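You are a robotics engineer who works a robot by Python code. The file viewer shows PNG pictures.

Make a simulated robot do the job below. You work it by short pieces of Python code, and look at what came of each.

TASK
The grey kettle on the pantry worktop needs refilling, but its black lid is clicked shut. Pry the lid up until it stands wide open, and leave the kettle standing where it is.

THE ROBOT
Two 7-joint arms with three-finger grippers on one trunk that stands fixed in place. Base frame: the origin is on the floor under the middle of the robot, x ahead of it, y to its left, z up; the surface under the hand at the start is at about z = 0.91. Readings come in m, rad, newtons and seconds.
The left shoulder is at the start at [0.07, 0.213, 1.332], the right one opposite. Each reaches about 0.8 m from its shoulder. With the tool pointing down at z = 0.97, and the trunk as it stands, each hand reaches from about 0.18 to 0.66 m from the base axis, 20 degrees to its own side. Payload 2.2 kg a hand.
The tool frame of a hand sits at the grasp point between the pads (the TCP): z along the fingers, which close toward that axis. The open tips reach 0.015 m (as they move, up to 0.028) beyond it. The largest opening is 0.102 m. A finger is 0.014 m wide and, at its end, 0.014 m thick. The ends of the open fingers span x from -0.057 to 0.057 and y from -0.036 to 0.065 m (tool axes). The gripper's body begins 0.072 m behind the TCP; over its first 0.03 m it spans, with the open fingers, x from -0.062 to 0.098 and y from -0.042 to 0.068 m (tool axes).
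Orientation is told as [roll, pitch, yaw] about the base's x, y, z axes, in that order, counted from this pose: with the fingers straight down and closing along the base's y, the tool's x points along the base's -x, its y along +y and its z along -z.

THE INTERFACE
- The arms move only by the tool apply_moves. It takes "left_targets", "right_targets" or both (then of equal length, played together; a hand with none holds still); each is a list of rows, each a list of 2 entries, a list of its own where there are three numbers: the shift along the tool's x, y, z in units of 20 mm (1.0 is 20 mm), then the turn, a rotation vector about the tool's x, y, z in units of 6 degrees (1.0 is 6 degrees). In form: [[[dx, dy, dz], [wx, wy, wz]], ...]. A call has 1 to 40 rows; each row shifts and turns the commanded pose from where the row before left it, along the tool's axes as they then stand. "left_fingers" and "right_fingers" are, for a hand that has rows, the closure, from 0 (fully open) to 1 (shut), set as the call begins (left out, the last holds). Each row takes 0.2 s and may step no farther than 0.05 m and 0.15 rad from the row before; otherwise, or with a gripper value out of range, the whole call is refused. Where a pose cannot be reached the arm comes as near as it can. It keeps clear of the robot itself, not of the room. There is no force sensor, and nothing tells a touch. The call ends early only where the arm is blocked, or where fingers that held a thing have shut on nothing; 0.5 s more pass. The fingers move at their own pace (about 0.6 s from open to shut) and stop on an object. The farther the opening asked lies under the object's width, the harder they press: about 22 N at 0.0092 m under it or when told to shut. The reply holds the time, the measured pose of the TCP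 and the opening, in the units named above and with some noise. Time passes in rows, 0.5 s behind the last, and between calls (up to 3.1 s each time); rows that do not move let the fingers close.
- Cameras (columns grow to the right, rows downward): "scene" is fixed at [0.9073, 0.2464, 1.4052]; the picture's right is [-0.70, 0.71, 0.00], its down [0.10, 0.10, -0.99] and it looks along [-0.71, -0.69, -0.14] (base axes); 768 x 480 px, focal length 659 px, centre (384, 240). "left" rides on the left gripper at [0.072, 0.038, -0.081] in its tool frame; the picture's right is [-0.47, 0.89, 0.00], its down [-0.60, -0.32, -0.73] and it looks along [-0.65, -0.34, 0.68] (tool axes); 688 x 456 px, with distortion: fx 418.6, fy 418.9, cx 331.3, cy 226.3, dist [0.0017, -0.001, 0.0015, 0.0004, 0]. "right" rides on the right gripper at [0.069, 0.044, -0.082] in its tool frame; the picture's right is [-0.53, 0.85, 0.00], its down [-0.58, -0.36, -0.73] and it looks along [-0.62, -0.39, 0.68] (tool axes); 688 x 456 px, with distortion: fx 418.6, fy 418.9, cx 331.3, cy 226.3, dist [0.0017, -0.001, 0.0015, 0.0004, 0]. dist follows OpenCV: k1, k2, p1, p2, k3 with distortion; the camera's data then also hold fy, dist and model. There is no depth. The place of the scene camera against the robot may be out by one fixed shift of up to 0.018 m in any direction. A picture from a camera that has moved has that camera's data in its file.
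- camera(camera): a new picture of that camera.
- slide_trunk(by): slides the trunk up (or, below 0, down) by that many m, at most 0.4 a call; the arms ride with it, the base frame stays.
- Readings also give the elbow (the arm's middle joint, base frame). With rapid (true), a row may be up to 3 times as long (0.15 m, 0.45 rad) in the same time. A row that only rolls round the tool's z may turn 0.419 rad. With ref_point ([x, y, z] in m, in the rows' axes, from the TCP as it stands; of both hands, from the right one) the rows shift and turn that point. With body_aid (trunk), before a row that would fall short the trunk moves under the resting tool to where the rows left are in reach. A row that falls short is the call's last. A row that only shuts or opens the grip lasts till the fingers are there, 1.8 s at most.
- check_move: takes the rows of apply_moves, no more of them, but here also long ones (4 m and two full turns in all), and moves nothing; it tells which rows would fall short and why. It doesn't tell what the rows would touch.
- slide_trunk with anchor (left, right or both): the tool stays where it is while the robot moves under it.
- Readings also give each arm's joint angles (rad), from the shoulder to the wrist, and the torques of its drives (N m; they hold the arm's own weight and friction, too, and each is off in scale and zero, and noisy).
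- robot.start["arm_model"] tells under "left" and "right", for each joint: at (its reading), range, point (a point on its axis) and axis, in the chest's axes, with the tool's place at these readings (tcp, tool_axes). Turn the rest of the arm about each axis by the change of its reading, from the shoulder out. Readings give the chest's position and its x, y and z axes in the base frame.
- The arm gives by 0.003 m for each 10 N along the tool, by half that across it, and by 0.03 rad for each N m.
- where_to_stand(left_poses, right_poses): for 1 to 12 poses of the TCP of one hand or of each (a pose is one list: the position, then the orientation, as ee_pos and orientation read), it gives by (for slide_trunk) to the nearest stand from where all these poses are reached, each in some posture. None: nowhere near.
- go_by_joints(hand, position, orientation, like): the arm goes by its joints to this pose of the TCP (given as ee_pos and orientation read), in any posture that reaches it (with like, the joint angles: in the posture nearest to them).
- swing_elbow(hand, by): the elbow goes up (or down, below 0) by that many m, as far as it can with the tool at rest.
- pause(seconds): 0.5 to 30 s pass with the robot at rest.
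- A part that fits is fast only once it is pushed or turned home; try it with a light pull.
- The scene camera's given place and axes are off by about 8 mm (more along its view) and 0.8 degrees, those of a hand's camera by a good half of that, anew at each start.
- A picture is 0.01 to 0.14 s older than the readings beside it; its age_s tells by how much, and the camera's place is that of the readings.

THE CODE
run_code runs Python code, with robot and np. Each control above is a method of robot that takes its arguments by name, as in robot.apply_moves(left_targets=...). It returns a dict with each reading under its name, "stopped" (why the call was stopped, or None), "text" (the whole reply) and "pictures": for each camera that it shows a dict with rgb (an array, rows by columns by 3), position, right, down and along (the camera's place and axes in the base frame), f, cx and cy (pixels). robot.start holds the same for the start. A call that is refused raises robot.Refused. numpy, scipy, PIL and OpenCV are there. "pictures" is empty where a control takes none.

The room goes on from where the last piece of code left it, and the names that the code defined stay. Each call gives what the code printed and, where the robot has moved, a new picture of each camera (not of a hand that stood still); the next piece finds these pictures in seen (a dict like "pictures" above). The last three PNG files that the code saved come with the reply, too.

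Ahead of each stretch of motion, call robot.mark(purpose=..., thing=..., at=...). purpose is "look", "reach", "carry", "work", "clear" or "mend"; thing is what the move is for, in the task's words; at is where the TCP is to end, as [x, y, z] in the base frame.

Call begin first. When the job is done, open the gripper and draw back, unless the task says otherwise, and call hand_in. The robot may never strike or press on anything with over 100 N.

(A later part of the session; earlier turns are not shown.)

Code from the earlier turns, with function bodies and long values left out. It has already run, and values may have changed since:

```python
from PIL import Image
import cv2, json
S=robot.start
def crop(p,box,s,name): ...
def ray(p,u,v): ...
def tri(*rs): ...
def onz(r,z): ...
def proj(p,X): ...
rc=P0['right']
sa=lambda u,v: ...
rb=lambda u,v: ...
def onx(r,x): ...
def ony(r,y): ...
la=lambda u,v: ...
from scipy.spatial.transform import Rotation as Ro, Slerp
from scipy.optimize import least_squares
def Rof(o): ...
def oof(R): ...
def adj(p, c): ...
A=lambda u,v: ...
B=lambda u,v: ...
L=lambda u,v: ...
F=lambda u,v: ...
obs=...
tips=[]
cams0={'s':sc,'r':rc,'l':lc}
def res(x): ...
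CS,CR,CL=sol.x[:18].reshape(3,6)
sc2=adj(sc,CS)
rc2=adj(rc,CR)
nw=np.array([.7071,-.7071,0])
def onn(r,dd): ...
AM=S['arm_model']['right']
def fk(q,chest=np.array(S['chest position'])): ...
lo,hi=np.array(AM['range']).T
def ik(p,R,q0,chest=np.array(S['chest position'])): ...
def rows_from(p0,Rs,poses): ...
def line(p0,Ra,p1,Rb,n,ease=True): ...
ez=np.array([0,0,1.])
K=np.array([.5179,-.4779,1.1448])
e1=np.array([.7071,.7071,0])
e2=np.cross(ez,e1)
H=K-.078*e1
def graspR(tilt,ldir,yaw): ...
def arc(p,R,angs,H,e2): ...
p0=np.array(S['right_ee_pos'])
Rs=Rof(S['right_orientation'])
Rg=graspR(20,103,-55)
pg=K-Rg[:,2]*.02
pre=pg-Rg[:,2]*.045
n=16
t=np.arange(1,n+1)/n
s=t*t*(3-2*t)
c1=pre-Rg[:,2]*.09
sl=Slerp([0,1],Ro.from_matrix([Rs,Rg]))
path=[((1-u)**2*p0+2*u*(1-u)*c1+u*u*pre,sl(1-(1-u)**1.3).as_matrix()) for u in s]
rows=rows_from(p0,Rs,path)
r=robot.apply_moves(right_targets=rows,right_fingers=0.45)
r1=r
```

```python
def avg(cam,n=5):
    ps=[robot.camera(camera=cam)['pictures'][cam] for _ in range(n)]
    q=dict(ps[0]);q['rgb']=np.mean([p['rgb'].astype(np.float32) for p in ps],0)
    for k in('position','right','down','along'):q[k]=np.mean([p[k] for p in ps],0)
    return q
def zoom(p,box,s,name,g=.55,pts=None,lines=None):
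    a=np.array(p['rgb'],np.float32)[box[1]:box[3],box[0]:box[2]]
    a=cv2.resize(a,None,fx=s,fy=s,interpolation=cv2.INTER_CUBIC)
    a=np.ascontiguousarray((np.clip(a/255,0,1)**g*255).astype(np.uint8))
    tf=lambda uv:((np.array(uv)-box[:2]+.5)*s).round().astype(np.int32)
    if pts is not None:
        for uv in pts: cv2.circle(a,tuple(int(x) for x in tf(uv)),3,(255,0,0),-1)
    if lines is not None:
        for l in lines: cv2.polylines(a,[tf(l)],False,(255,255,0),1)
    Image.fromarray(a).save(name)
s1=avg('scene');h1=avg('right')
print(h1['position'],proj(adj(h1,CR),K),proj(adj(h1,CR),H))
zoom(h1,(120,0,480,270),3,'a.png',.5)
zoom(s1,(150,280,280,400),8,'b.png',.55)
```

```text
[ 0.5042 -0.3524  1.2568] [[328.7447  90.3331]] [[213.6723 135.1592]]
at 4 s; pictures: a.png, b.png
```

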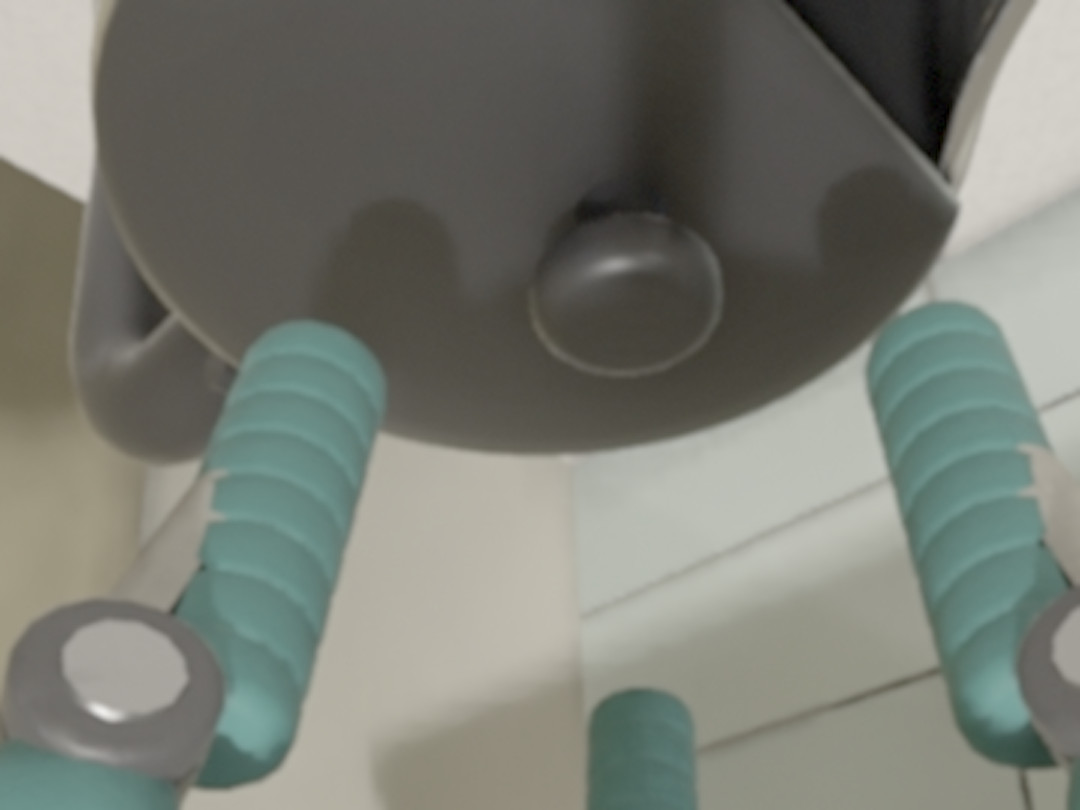

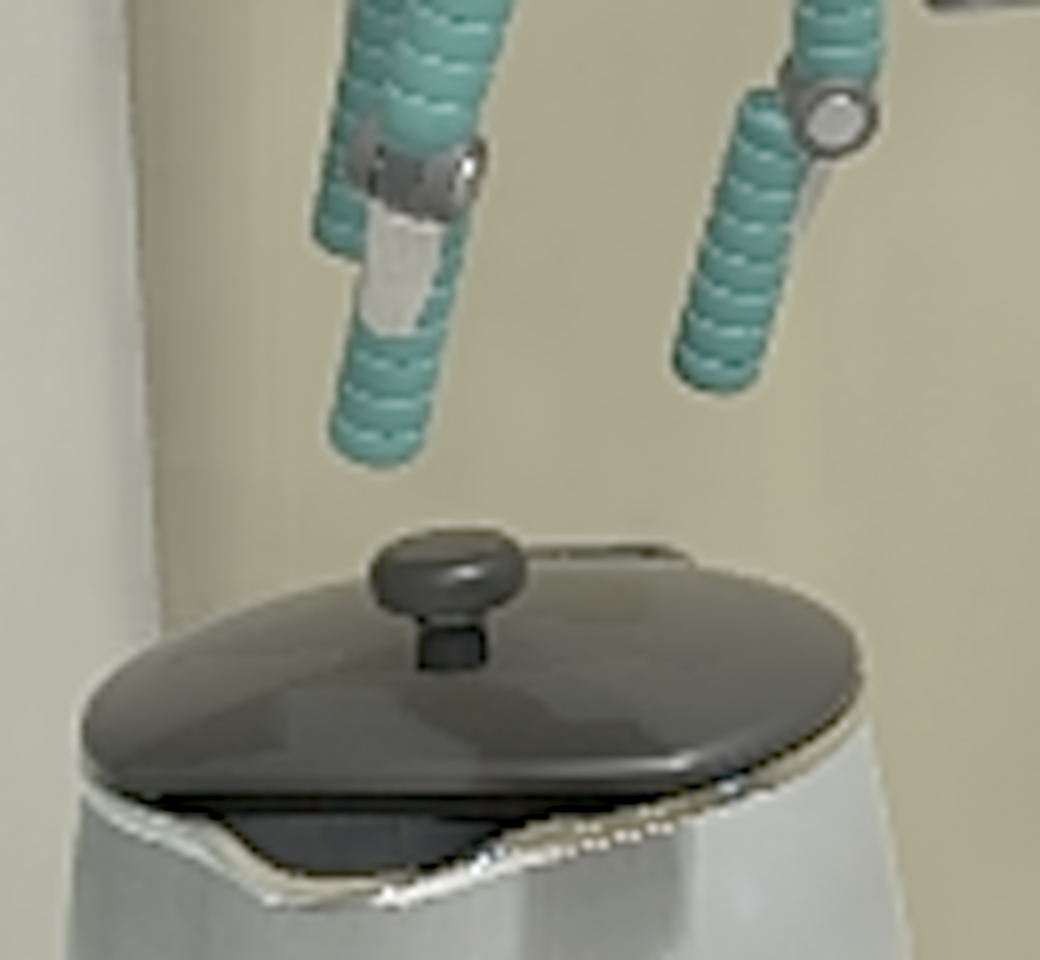

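```python
Z=lambda box,s:(lambda u,v:(box[0]+u/s-.5,box[1]+v/s-.5))
HH=Z((120,0),3);SS=Z((150,280),8);B8=Z((270,160),8)
obs['knob']={'s':SS(448,573),'r':B8(655,612),'h':HH(626,294)}
obs['cfar']['h']=HH(958,207)
obs['hn']={'r':B8(205,365),'h':HH(220,376)}
obs['tile']['h']=(313,205)
Rh=Rof(r1['right_orientation']);ph=np.array(r1['right_ee_pos'])
fd=np.array([(-.866,-.5,0),(.866,-.5,0),(0,1,0)])
w1=r1['right_grip_width']
for f in fd: 
    Xt=ph+Rh@(f*(w1/2+.007)+[0,0,.027]);print(proj(sc2,Xt),proj(adj(h1,CR),Xt))
Rh0=Rof(S['right_orientation'])
for f in fd: print(proj(rc2,p0+Rh0@(f*.057+[0,0,.015])))
def circ(c,R,r,n=40):
    a=np.linspace(0,2*np.pi,n);return c+r*(np.outer(np.cos(a),R[:,0])+np.outer(np.sin(a),R[:,1]))
def fingers(p,ph,Rh,w,zt):
    return [proj(p,circ(ph+Rh@(f*(w/2+.007)+[0,0,z]),Rh,.007)) for f in fd for z in (zt,zt-.02,zt-.04)]
zoom(h1,(120,0,520,300),3,'a.png',.5,lines=fingers(adj(h1,CR),ph,Rh,w1,.027))
zoom(s1,(150,280,280,400),8,'b.png',.55,lines=fingers(sc2,ph,Rh,w1,.027))
zoom(h1,(140,70,260,170),8,'c.png',.35)
```

```text
[[196.5131 310.0298]] [[330.9415 225.1002]]
[[239.8828 325.8603]] [[222.9357 108.4298]]
[[199.2741 334.4577]] [[425.8132 101.1935]]
[[336.3363 289.1441]]
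[[133.5823 102.4896]]
[[523.7947  88.8953]]
at 4 s; pictures: a.png, b.png, c.png
```

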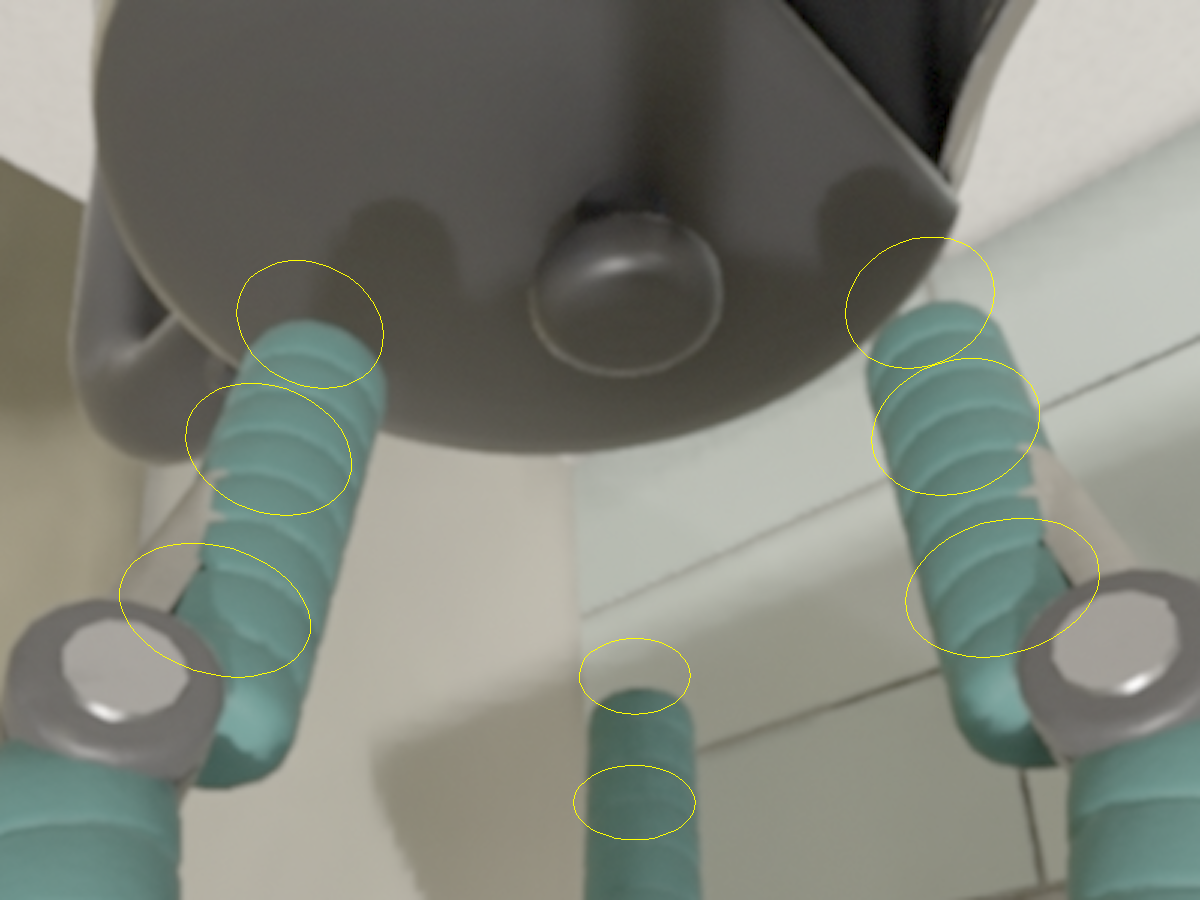

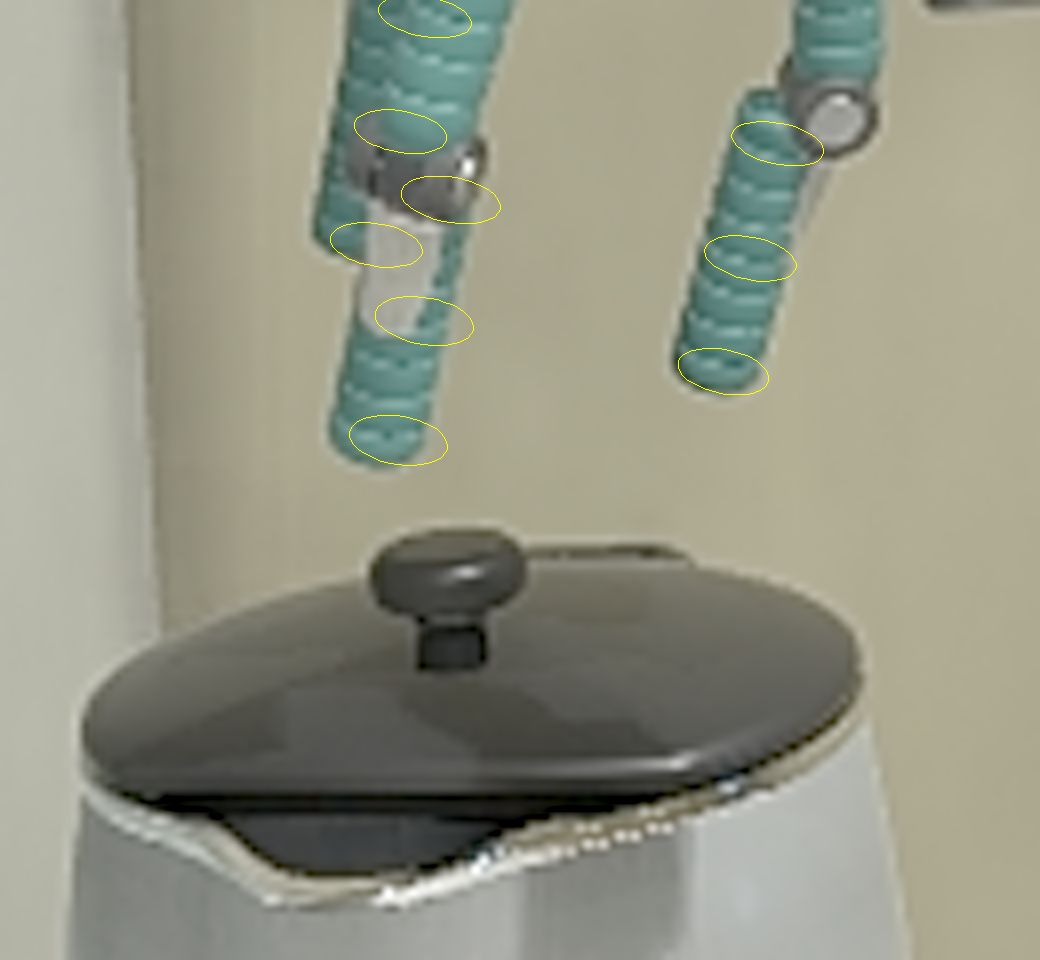

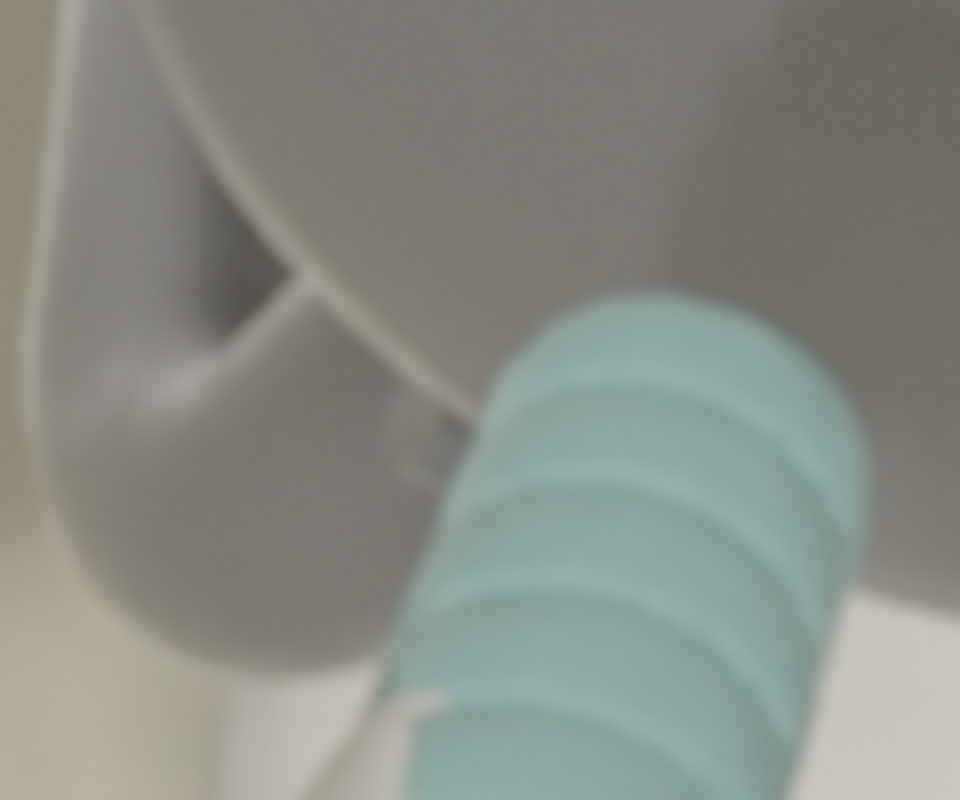

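```python
def teal_contour(p,boxes,step=7):
    a=np.array(p['rgb'],np.float32);g=cv2.GaussianBlur(a[...,1]-a[...,0],(0,0),.8)
    g=cv2.resize(g,None,fx=3,fy=3,interpolation=cv2.INTER_CUBIC);out=[]
    for b,th in boxes:
        cs,_=cv2.findContours((g>th).astype(np.uint8),cv2.RETR_EXTERNAL,cv2.CHAIN_APPROX_NONE)
        c=np.vstack([c[:,0] for c in cs if len(c)>300]);c=(c+.5)/3-.5
        out.append(c[(c[:,0]>b[0])&(c[:,0]<b[2])&(c[:,1]>b[1])&(c[:,1]<b[3])][::step*3])
    return out
cH=teal_contour(h1,[((300,220,365,310),14),((185,100,260,148),17),((400,90,475,142),19)])
cR=teal_contour(rc,[((305,280,365,370),14),((70,85,170,150),15),((490,70,600,135),15)])
def sil(p,uvs,ph,Rh,c,zt,rad):
    uvs=np.array(uvs);d=p['along']+np.outer((uvs[:,0]-p['cx'])/p['f'],p['right'])+np.outer((uvs[:,1]-p['cy'])/p['fy'],p['down'])
    o=Rh.T@(p['position']-ph)-c;d=d@Rh
    X=o+d[:,None,:]*np.linspace(.04,.19,600)[None,:,None];rr=.002
    a=np.hypot(X[...,0],X[...,1])-(rad-rr);b=X[...,2]-(zt-rr)
    return (np.hypot(np.maximum(a,0),np.maximum(b,0))+np.minimum(np.maximum(a,b),0)-rr).min(1)
lid={'h':[HH(*x) for x in [(112,15),(95,100),(105,185),(140,265),(200,337),(400,437),(540,454),(680,436),(800,388),(925,270)]],
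'r':[B8(*x) for x in [(222,520),(280,620),(400,690),(560,720),(700,704),(330,278),(450,225),(600,205),(750,240),(850,310)]],
's':[SS(82,735),SS(863,672)]}
obs['hn']['h']=Z((140,70),8)(412,442)
obs['hf']={'r':B8(187,490)}
names=list(obs);cams0['h']=h1
Xi={n:(tri(*[ray(adj(cams0[k],{'s':CS,'r':CR,'l':CL,'h':CR}[k]),*uv) for k,uv in obs[n].items()])[0]) for n in names if len(obs[n])>1}
free=[n for n in names if n not in('knob','cfar','cnear','hn','hf','spout')]
def model(m):
    cx,cy,zl,psi,Rl,dk,zk,df,dh,zh,hl,ds,zs=m
    a=np.array([np.cos(psi),np.sin(psi),0]);b=np.cross(ez,a);C=np.array([cx,cy,0]);wf=np.sqrt(Rl**2-df**2)
    return {'knob':C+dk*a+zk*ez,'cfar':C+df*a-wf*b+zl*ez,'cnear':C+df*a+wf*b+zl*ez,'hn':C-dh*a+hl*b+zh*ez,'hf':C-dh*a-hl*b+zh*ez,'spout':C+ds*a+zs*ez,'C':C+zl*ez}
def res2(x,verbose=False):
    cs={k:adj(cams0[k],x[6*i:6*i+6]) for i,k in enumerate('srl')};cs['h']=adj(h1,x[6:12])
    m=x[18:31];zt,dr,rad=x[31:34];X=dict(zip(free,x[34:].reshape(-1,3)));X.update(model(m));r=[]
    r+=list(x[:3]/.012)+list(x[3:6]/.012)+[(zt-.027)/.0007,dr/.001,(rad-.007)/.0005]
    for i in (1,2): r+=list(x[6*i:6*i+3]/.004)+list(x[6*i+3:6*i+6]/.007)
    for n in names:
        for k,uv in obs[n].items():
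            e=proj(cs[k],X[n])[0]-uv;r+=list(e/(1.5 if k=='h' else .8))
            if verbose:print(n,k,e.round(1))
        if n in('wc','t1','t2'): r.append((X[n][2]-.91)/.005)
    for Xt,uv in tips: r+=list((proj(cs['s'],Xt)[0]-uv)/1.)
    for f,uv in zip(fd,[SS(356,242),SS(714,375),SS(376,446)]):
        e=proj(cs['s'],ph+Rh@(f*(w1/2+.007+dr)+[0,0,zt]))[0]-uv;r+=list(e/.6)
        if verbose:print('tip',e)
    for f,a,b in zip(fd,cH,cR):
        ea=sil(cs['h'],a,ph,Rh,f*(w1/2+.007+dr),zt,rad);eb=sil(cs['r'],b,p0,Rh0,f*(.057+dr),.015,rad)
        r+=list(ea/.001)+list(eb/.001)
        if verbose:print('sil',(ea*1e3).round(1),(eb*1e3).round(1))
    for k in lid:
        c=proj(cs[k],circ(X['C'],np.eye(3),m[4],400));tg=np.gradient(c,axis=0);tg/=np.linalg.norm(tg,axis=1)[:,None];es=[]
        for uv in lid[k]:
            i=np.argmin(np.linalg.norm(c-uv,axis=1));d=uv-c[i];es.append(d[0]*tg[i,1]-d[1]*tg[i,0])
        r+=list(np.array(es)/(2. if k=='h' else 1.))
        if verbose:print('lid',k,np.round(es,1))
    return np.array(r)
x0=np.r_[CS,CR,CL,[.503,-.492,1.121,.785,.06,.02,1.144,.045,.063,1.122,.015,.088,1.118],[.027,0,.007],np.ravel([Xi[n] for n in free])]
sol=least_squares(res2,x0,loss='soft_l1',x_scale=.01);x=sol.x;res2(x,True)
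sd=np.sqrt(np.diag(np.linalg.inv(sol.jac.T@sol.jac)))
print(x[:18].reshape(3,6),x[18:34],sd[18:34],model(x[18:31]),sep='\n')
CS,CR,CL=x[:18].reshape(3,6);mm=x[18:31];M=model(mm)
for p,c,box,s_,nm in[(h1,CR,(120,0,520,300),3,'a.png'),(s1,CS,(150,280,280,400),8,'b.png'),(rc,CR,(270,160,420,270),8,'c.png')]:
    q=adj(p,c);zoom(p,box,s_,nm,.5,pts=proj(q,np.array(list(M.values()))),lines=[proj(q,circ(M['C'],np.eye(3),mm[4],80)),proj(q,circ(M['knob'],np.eye(3),.012))]+(fingers(q,ph,Rh,w1+2*x[32],x[31]) if nm!='c.png' else []))
```

```text
knob s [-0.3  0.4]
knob r [ 1.2 -0.5]
knob h [-0.5  1.2]
spout s [ 0.3 -0.2]
spout r [0.  1.2]
spout l [ 0.2 -2.1]
cfar r [0.2 0.3]
cfar l [-0.1 -0.1]
cfar h [-0.7  0.7]
cnear s [-1.8 -0.2]
cnear r [ 0.1 -0.3]
sw1 r [-0.1  0.5]
sw1 l [-0.1  0.2]
sw1 s [0.9 0.5]
sw2 r [ 0.3 -0.2]
sw2 l [-0.5  0.4]
sw2 s [-0.   0.3]
g1 s [-0.3 -0.2]
g1 r [ 0.1 -0.3]
g2 s [0.1 0.1]
g2 r [-0.   0.2]
wc s [-0.4 -0.6]
wc r [ 0.1 -1.2]
t1 r [-0.3 -0. ]
t1 l [ 0.3 -0.1]
t2 r [-0.5 -1.1]
t2 l [0.4 0.6]
tile s [0.1 0.1]
tile r [-0.2 -0.9]
tile h [  7.8 122.2]
plug r [0.  0.2]
plug l [-0.  -0.2]
spoon r [-0.  -0.1]
spoon l [0.  0.1]
hn r [-0.1  0.6]
hn h [ 0.5 -1.4]
hf r [-1.   0.5]
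tip [0.339  0.0857]
tip [ 0.3288 -0.1957]
tip [ 0.3469 -0.1636]
sil [-0.4 -0.7 -0.8 -1.  -1.1 -0.9 -1.  -0.8 -0.9 -0.8 -1.  -0.7 -0.9  0.3
  0.5  0.2  0.4  0.3  0.3  0.2  0.2  0.   0.3  0.  -0.1 -0.4] [ 0.1 -0.3  0.3  0.8  0.6  0.9  0.4  0.6  0.2  0.6  0.3  0.6  0.3 -1.2
 -1.  -1.  -0.6 -0.5 -0.3 -0.3 -0.2 -0.4 -0.3 -0.4  0.   0.1]
sil [-0.1 -0.4 -0.6 -0.6 -0.7 -0.4 -0.6 -0.4  0.6  0.9  0.7  0.6  0.4  0.2
 -0.1] [ 0.3  0.4  0.5  0.6  0.5  0.9  0.6  1.   0.7  1.  -0.3 -0.3 -0.2 -0.4
 -0.4 -0.3 -0.2 -0.1  0.   0.1]
sil [-0.3 -0.3 -0.3 -0.2 -0.2  0.  -0.5 -0.1  0.3  0.1  0.1 -0.2 -0.2 -0.3
 -0.3] [ 0.5  0.5  0.3  0.5  0.1  0.6  0.8  0.7  0.5  0.4 -0.4  0.2  0.1  0.1
 -0.1 -0.1 -0.2 -0.2  0.1  0.4]
lid h [ 1.5  1.5  0.8 -0.4 -1.5 -1.3 -1.4 -1.3 -1.4 -0.1]
lid r [ 1.   0.3  0.4  0.3  0.3 -0.4 -0.7 -1.1 -0.2  1.6]
lid s [ 0.4 -0.5]
[[-0.0025  0.0107  0.0102 -0.0001 -0.0238  0.0104]
 [-0.0002 -0.0051 -0.0027 -0.0079  0.0003 -0.0036]
 [-0.003  -0.0025 -0.0004  0.0019  0.0017 -0.0095]]
[ 0.5068 -0.4857  1.1236  0.8005  0.059   0.0138  1.1463  0.0421  0.0621
  1.1238  0.0143  0.0803  1.1205  0.0252  0.0009  0.0063]
[0.0005 0.0011 0.0009 0.0088 0.0004 0.0009 0.001  0.0007 0.001  0.0014
 0.0009 0.001  0.0012 0.0006 0.0004 0.0001]
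{'knob': array([ 0.5164, -0.4758,  1.1463]), 'cfar': array([ 0.5658, -0.4843,  1.1236]), 'cnear': array([ 0.5065, -0.4267,  1.1236]), 'hn': array([ 0.4533, -0.5203,  1.1238]), 'hf': array([ 0.4738, -0.5402,  1.1238]), 'spout': array([ 0.5628, -0.428 ,  1.1205]), 'C': array([ 0.5068, -0.4857,  1.1236])}
at 4 s; pictures: a.png, b.png, c.png
```

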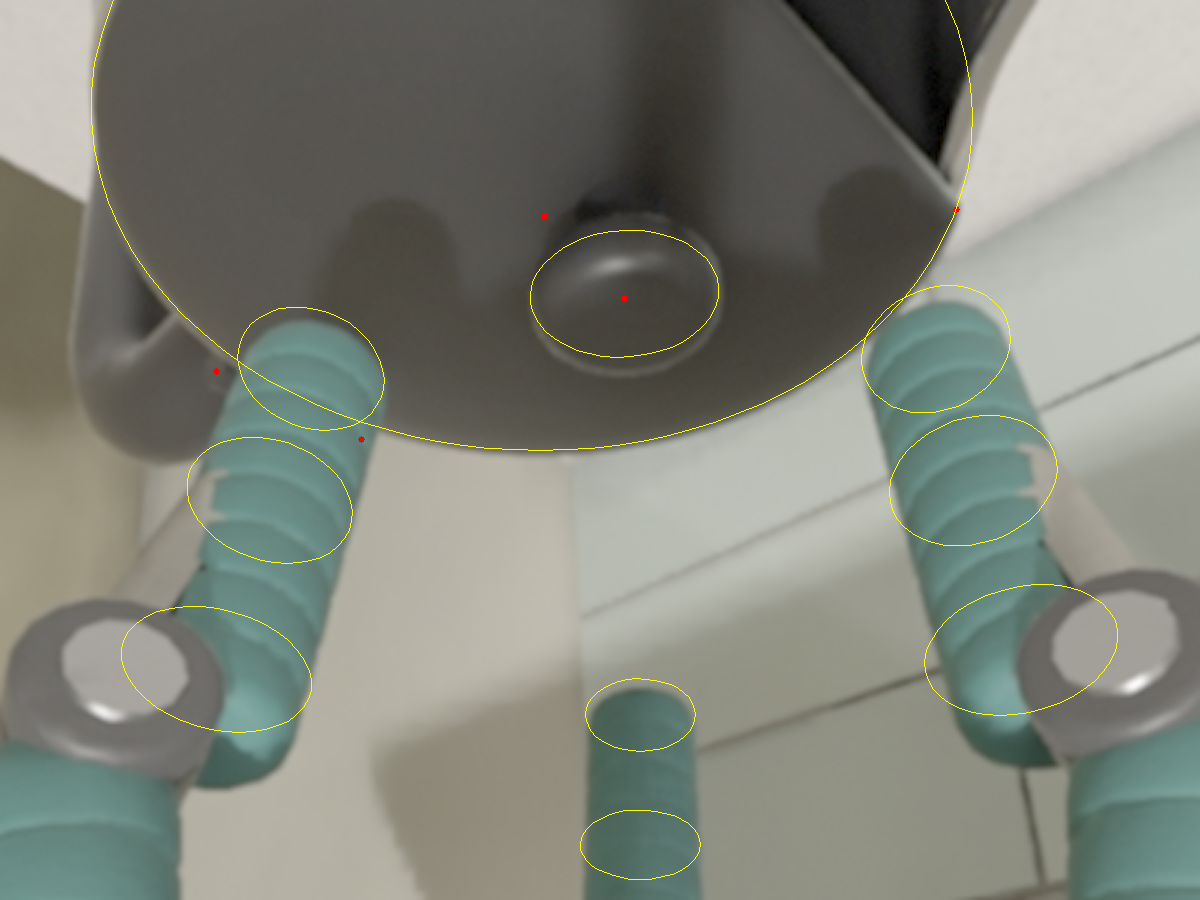

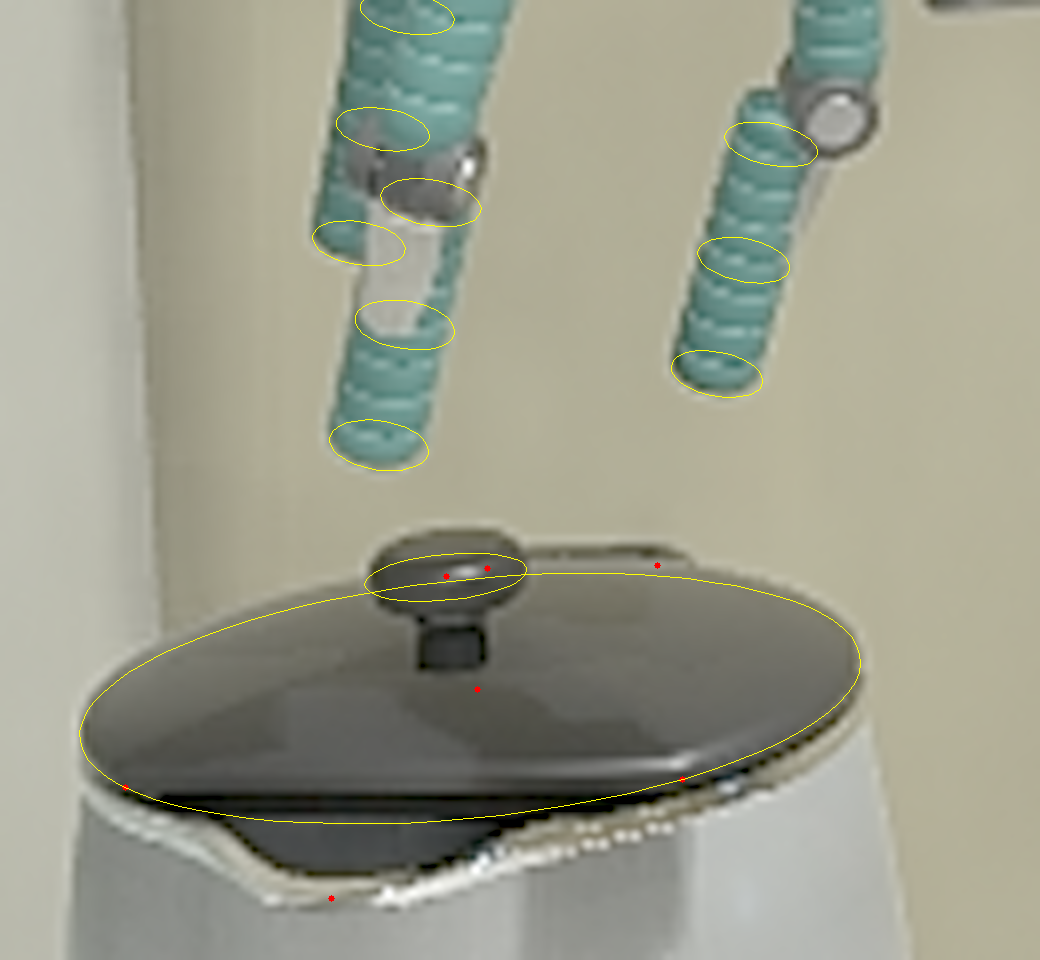

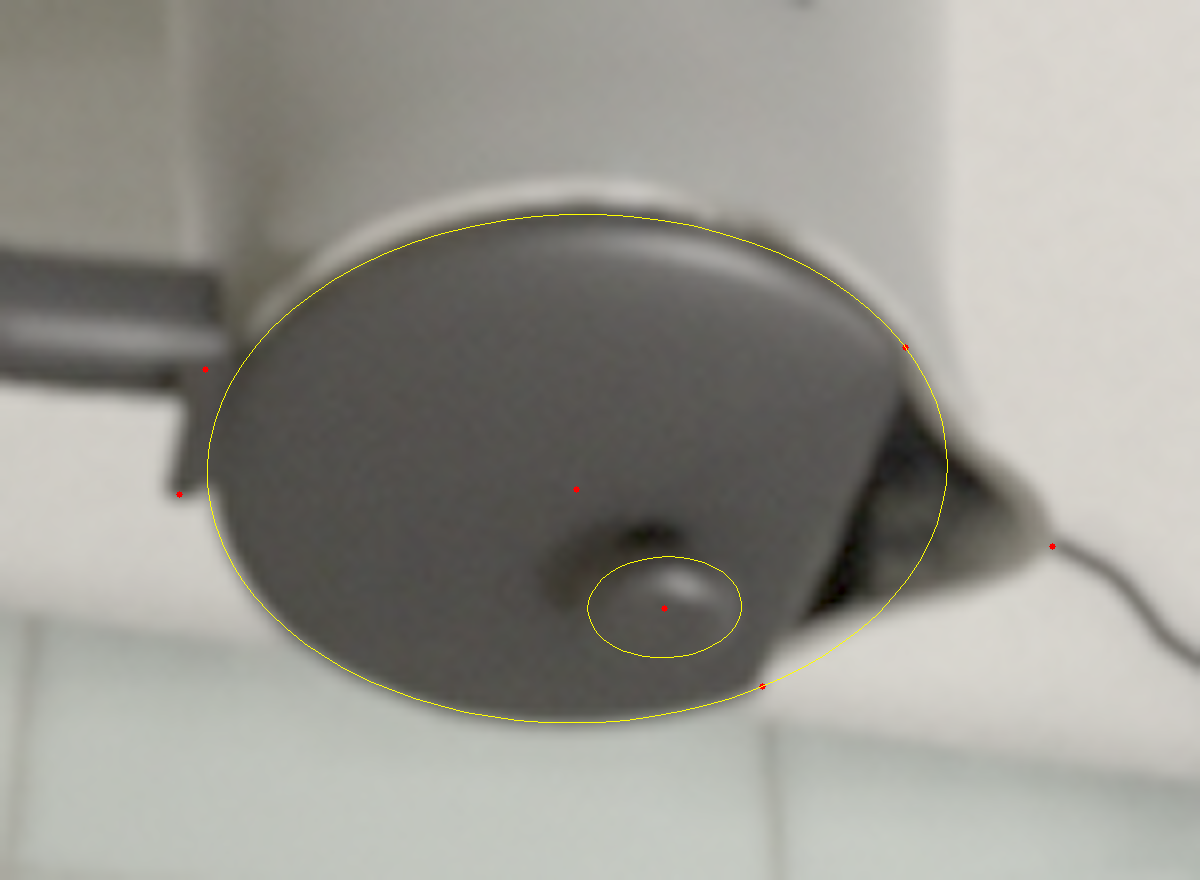

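```python
del obs['tile']['h']
sol=least_squares(res2,x,loss='soft_l1',x_scale=.01);x=sol.x
CS,CR,CL=x[:18].reshape(3,6);mm=x[18:31];M=model(mm);print(mm,x[31:34],M)
K=M['knob'];H=(M['hn']+M['hf'])/2;e1=np.array([np.cos(mm[3]),np.sin(mm[3]),0]);e2=np.cross(ez,e1)
assert np.linalg.norm(K-[.5164,-.4758,1.1463])<.002
Rg=Rh;pg=K-Rg[:,2]*.0185
print(Rh.T@(pg-ph))
robot.mark(purpose='reach',thing="knob of the kettle's lid",at=pg.tolist())
r=robot.apply_moves(right_targets=rows_from(ph,Rh,line(ph,Rh,pg,Rg,6)),right_fingers=0.6)
def show(r):print(r['stopped'],r['time_s'],r['right_ee_pos'],r['right_orientation'],r['right_grip_width'],r['right_joint angles'],r['right_joint torques'])
show(r);r2=r
assert r['stopped'] is None and np.linalg.norm(np.array(r['right_ee_pos'])-pg)<.003
r=robot.apply_moves(right_targets=[[[0,0,0],[0,0,0]]],right_fingers=0.88)
show(r);r3=r;cur=(pg,Rg)
s2=avg('scene');h2=avg('right')
zoom(h2,(120,0,520,300),3,'a.png',.5,pts=proj(adj(h2,CR),np.array(list(M.values()))),lines=[proj(adj(h2,CR),circ(M['C'],np.eye(3),mm[4],80))])
zoom(s2,(150,280,280,400),8,'b.png',.55,pts=proj(adj(s2,CS),np.array(list(M.values()))))
```

```text
[ 0.5067 -0.486   1.1235  0.8014  0.059   0.0139  1.1462  0.0421  0.0621
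  1.1237  0.0144  0.0803  1.1204] [0.0251 0.0008 0.0063] {'knob': array([ 0.5164, -0.476 ,  1.1462]), 'cfar': array([ 0.5657, -0.4845,  1.1235]), 'cnear': array([ 0.5063, -0.427 ,  1.1235]), 'hn': array([ 0.4532, -0.5206,  1.1237]), 'hf': array([ 0.4738, -0.5406,  1.1237]), 'spout': array([ 0.5626, -0.4283,  1.1204]), 'C': array([ 0.5067, -0.486 ,  1.1235])}
[ 0.0012 -0.0003  0.046 ]
None 5.2 [0.5141, -0.4702, 1.1646] [-0.138, -0.323, -0.935] 0.0387 [-0.771, 2.339, 0.344, 1.475, -1.312, 1.14, -1.836] [13.59, 5.72, 3.46, -3.7, -0.16, -0.15, 0.02]
None 6.1 [0.5151, -0.4684, 1.1643] [-0.134, -0.322, -0.931] 0.0209 [-0.771, 2.339, 0.346, 1.477, -1.312, 1.136, -1.836] [15.03, 4.63, 2.62, -4.68, -1.0, 0.6, 0.05]
at 6 s; pictures: scene, right, a.png, b.png
```

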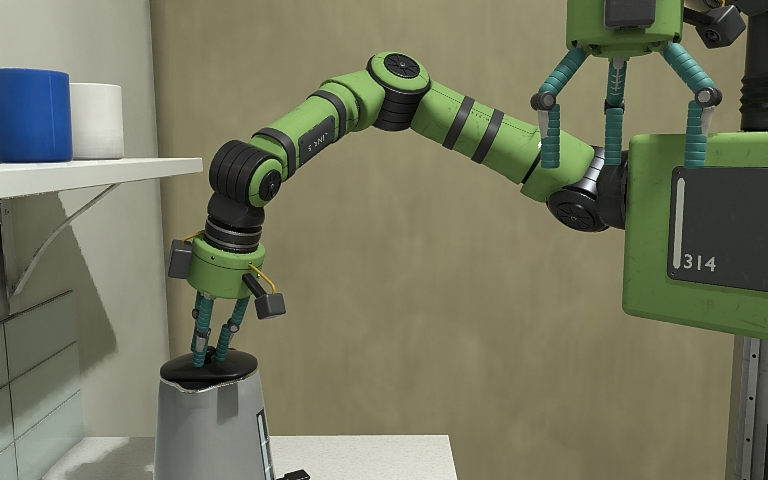

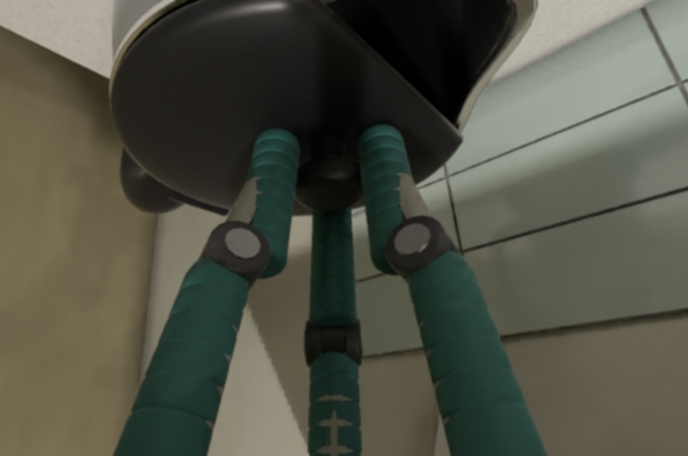

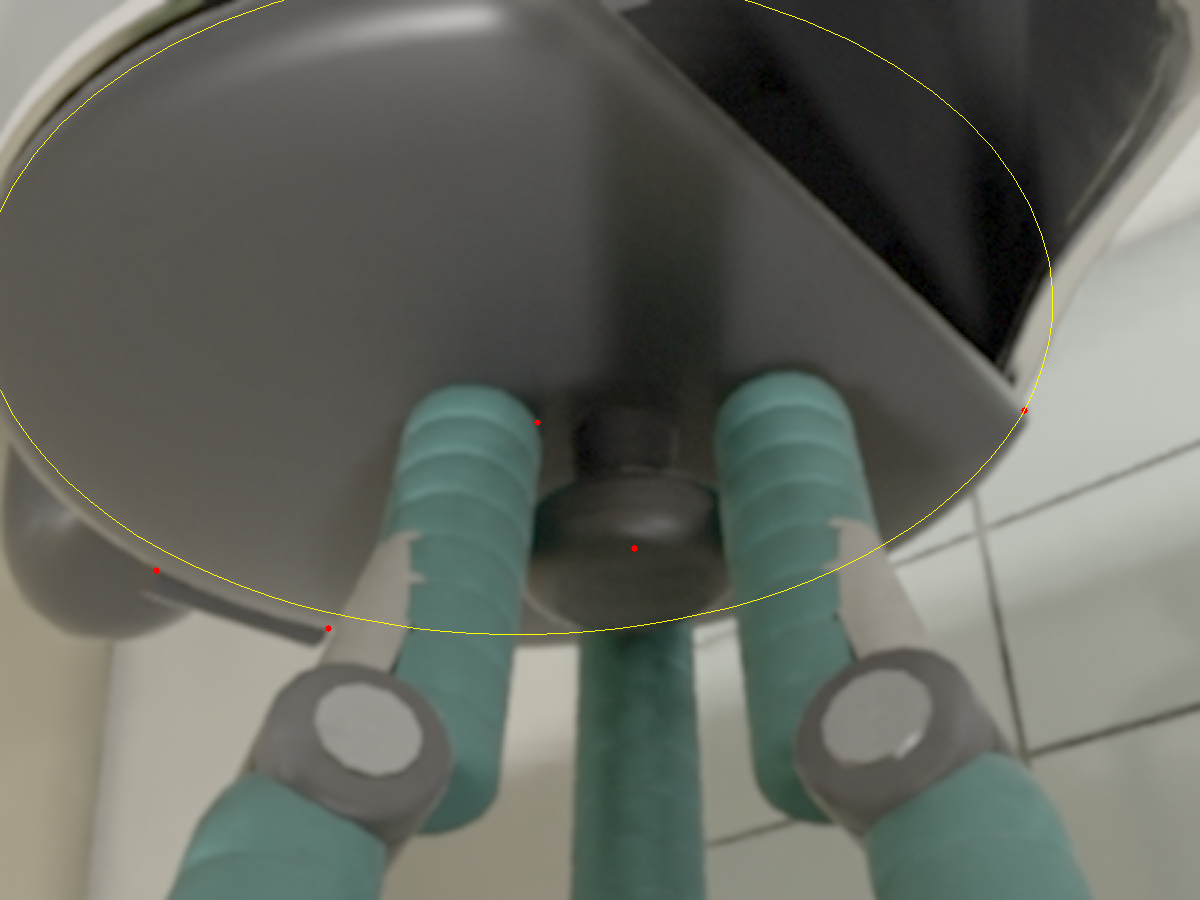

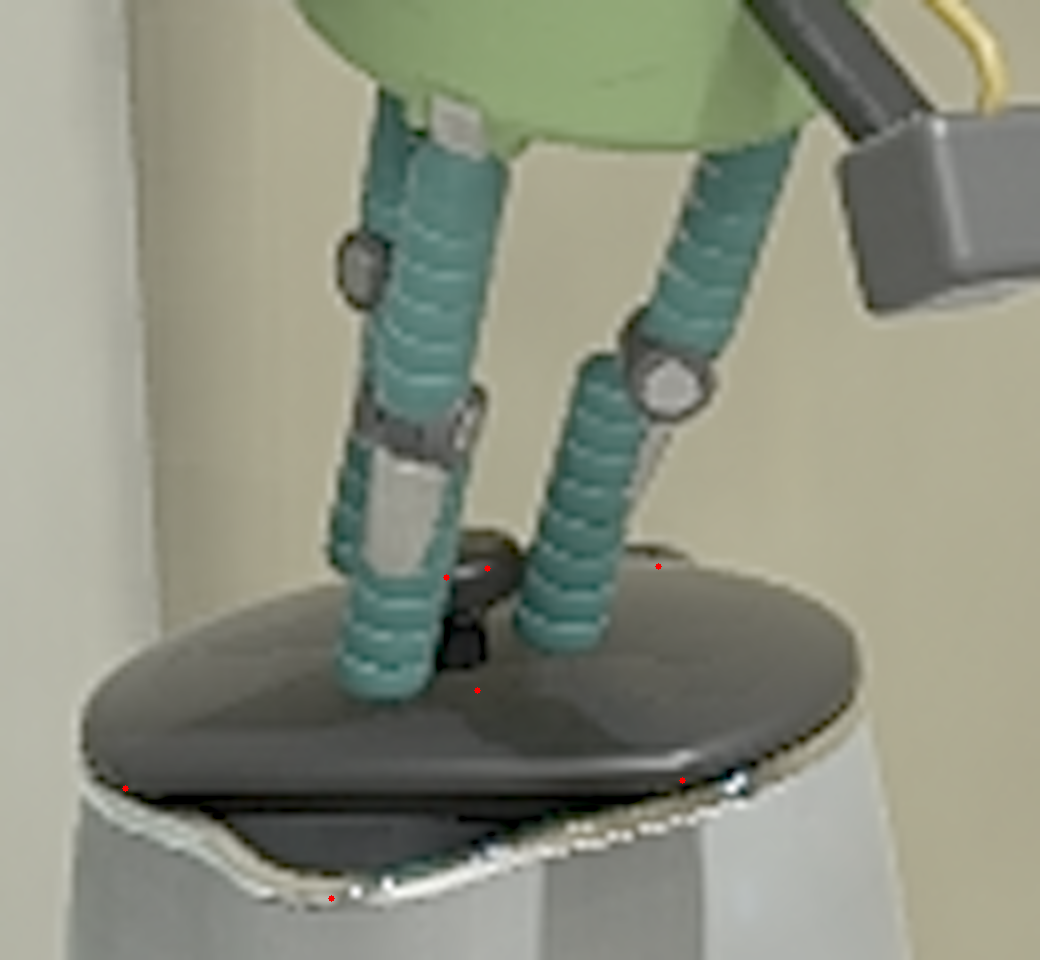

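```python
H=H+np.array([0,0,.0005])
def swing(angs,**k):
    global cur
    path=arc(pg,Rg,angs,H,e2)
    r=robot.apply_moves(right_targets=rows_from(*cur,path),**k);cur=path[-1];show(r)
    print('err',np.array(r['right_ee_pos'])-cur[0],np.degrees(Ro.from_matrix(Rof(r['right_orientation'])@cur[1].T).as_rotvec()))
    return r
def lidview(a):
    Q=Ro.from_rotvec(-e2*np.radians(a)).as_matrix();T=lambda X:(np.atleast_2d(X)-H)@Q.T+H
    s=avg('scene');h=avg('right')
    pts=np.vstack([T([M[k] for k in('knob','cfar','cnear','hn','hf')]),M['spout']]);c=T(circ(M['C'],np.eye(3),mm[4],80))
    zoom(h,(60,0,580,320),2,'a.png',.5,pts=proj(adj(h,CR),pts),lines=[proj(adj(h,CR),c)])
    zoom(s,(130,240,330,480),4,'b.png',.55,pts=proj(adj(s,CS),pts),lines=[proj(adj(s,CS),c)])
    return s,h
print(robot.check_move(right_targets=rows_from(*cur,arc(pg,Rg,np.arange(5,116,5),H,e2)))['text'])
robot.mark(purpose='work',thing="kettle's black lid",at=arc(pg,Rg,[90],H,e2)[0][0].tolist())
r4=swing([.7,2,3.5,5,7,9,11.5,14])
s3,h3=lidview(14)
```

```text
every row is in reach
None 8.1 [0.5061, -0.4769, 1.1806] [0.119, -0.274, -1.008] 0.0201 [-0.592, 2.129, 0.323, 1.569, -1.325, 1.058, -1.881] [13.17, 6.89, 3.83, -4.72, -0.72, 0.17, -0.01]
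err [-0.0006  0.0015 -0.0011] [ 0.033  -0.282   0.0433]
at 8 s; pictures: scene, right, a.png, b.png
```

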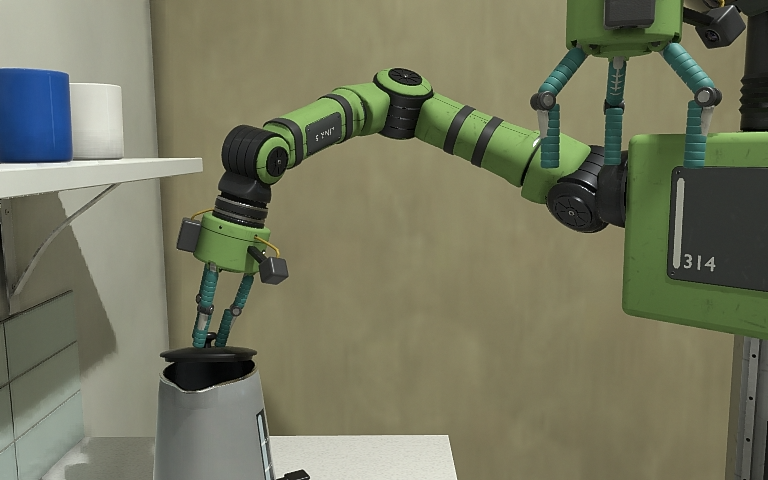

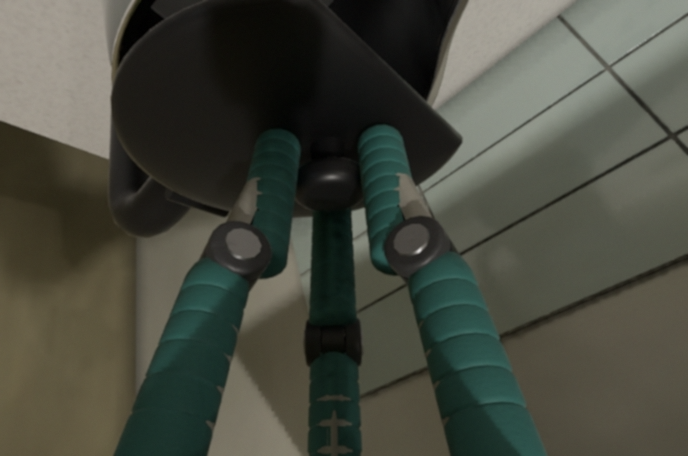

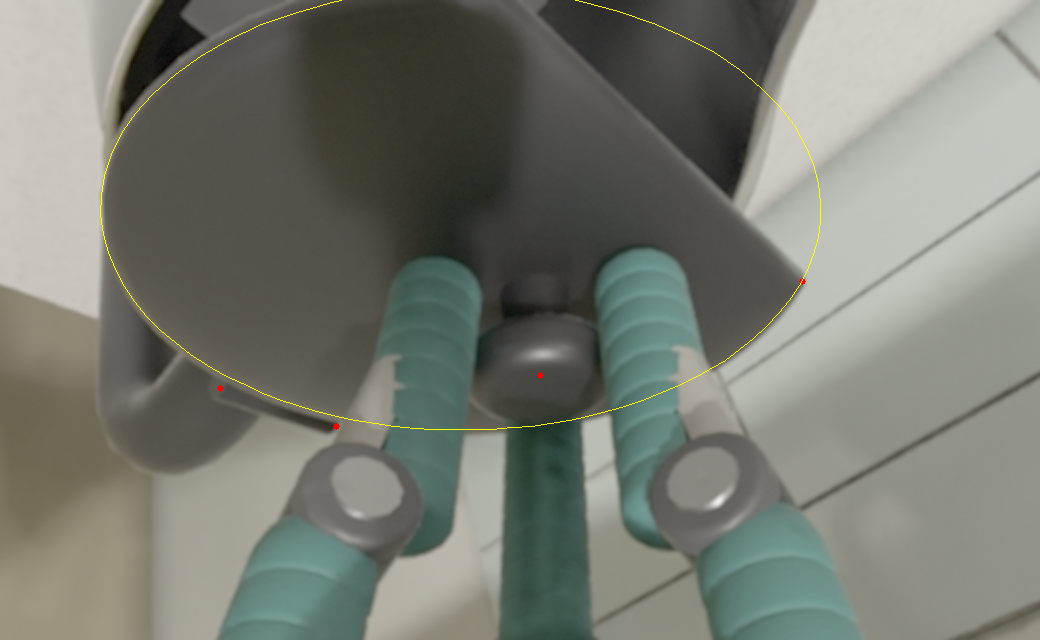

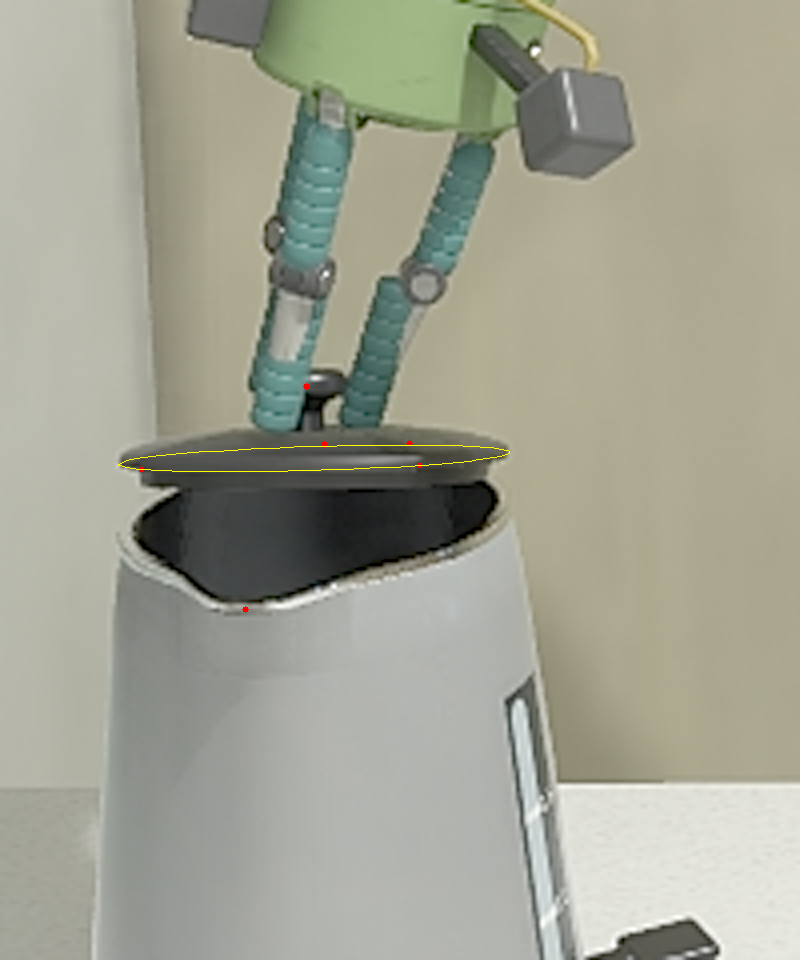

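```python
r5=swing([16,19.5,24,29,34,39,44,49,54,59,63.5,68,72,75.5,78])
s4,h4=lidview(78)
```

```text
None 11.7 [0.4422, -0.5426, 1.2086] [1.181, 0.081, -1.118] 0.0198 [-0.065, 0.932, 0.846, 1.475, -1.4, 1.419, -2.398] [7.57, 12.89, 4.64, 4.94, 1.2, -2.58, 0.07]
err [-0.0021  0.0002 -0.0015] [-0.3481 -0.0196  0.0502]
at 12 s; pictures: scene, right, a.png, b.png
```

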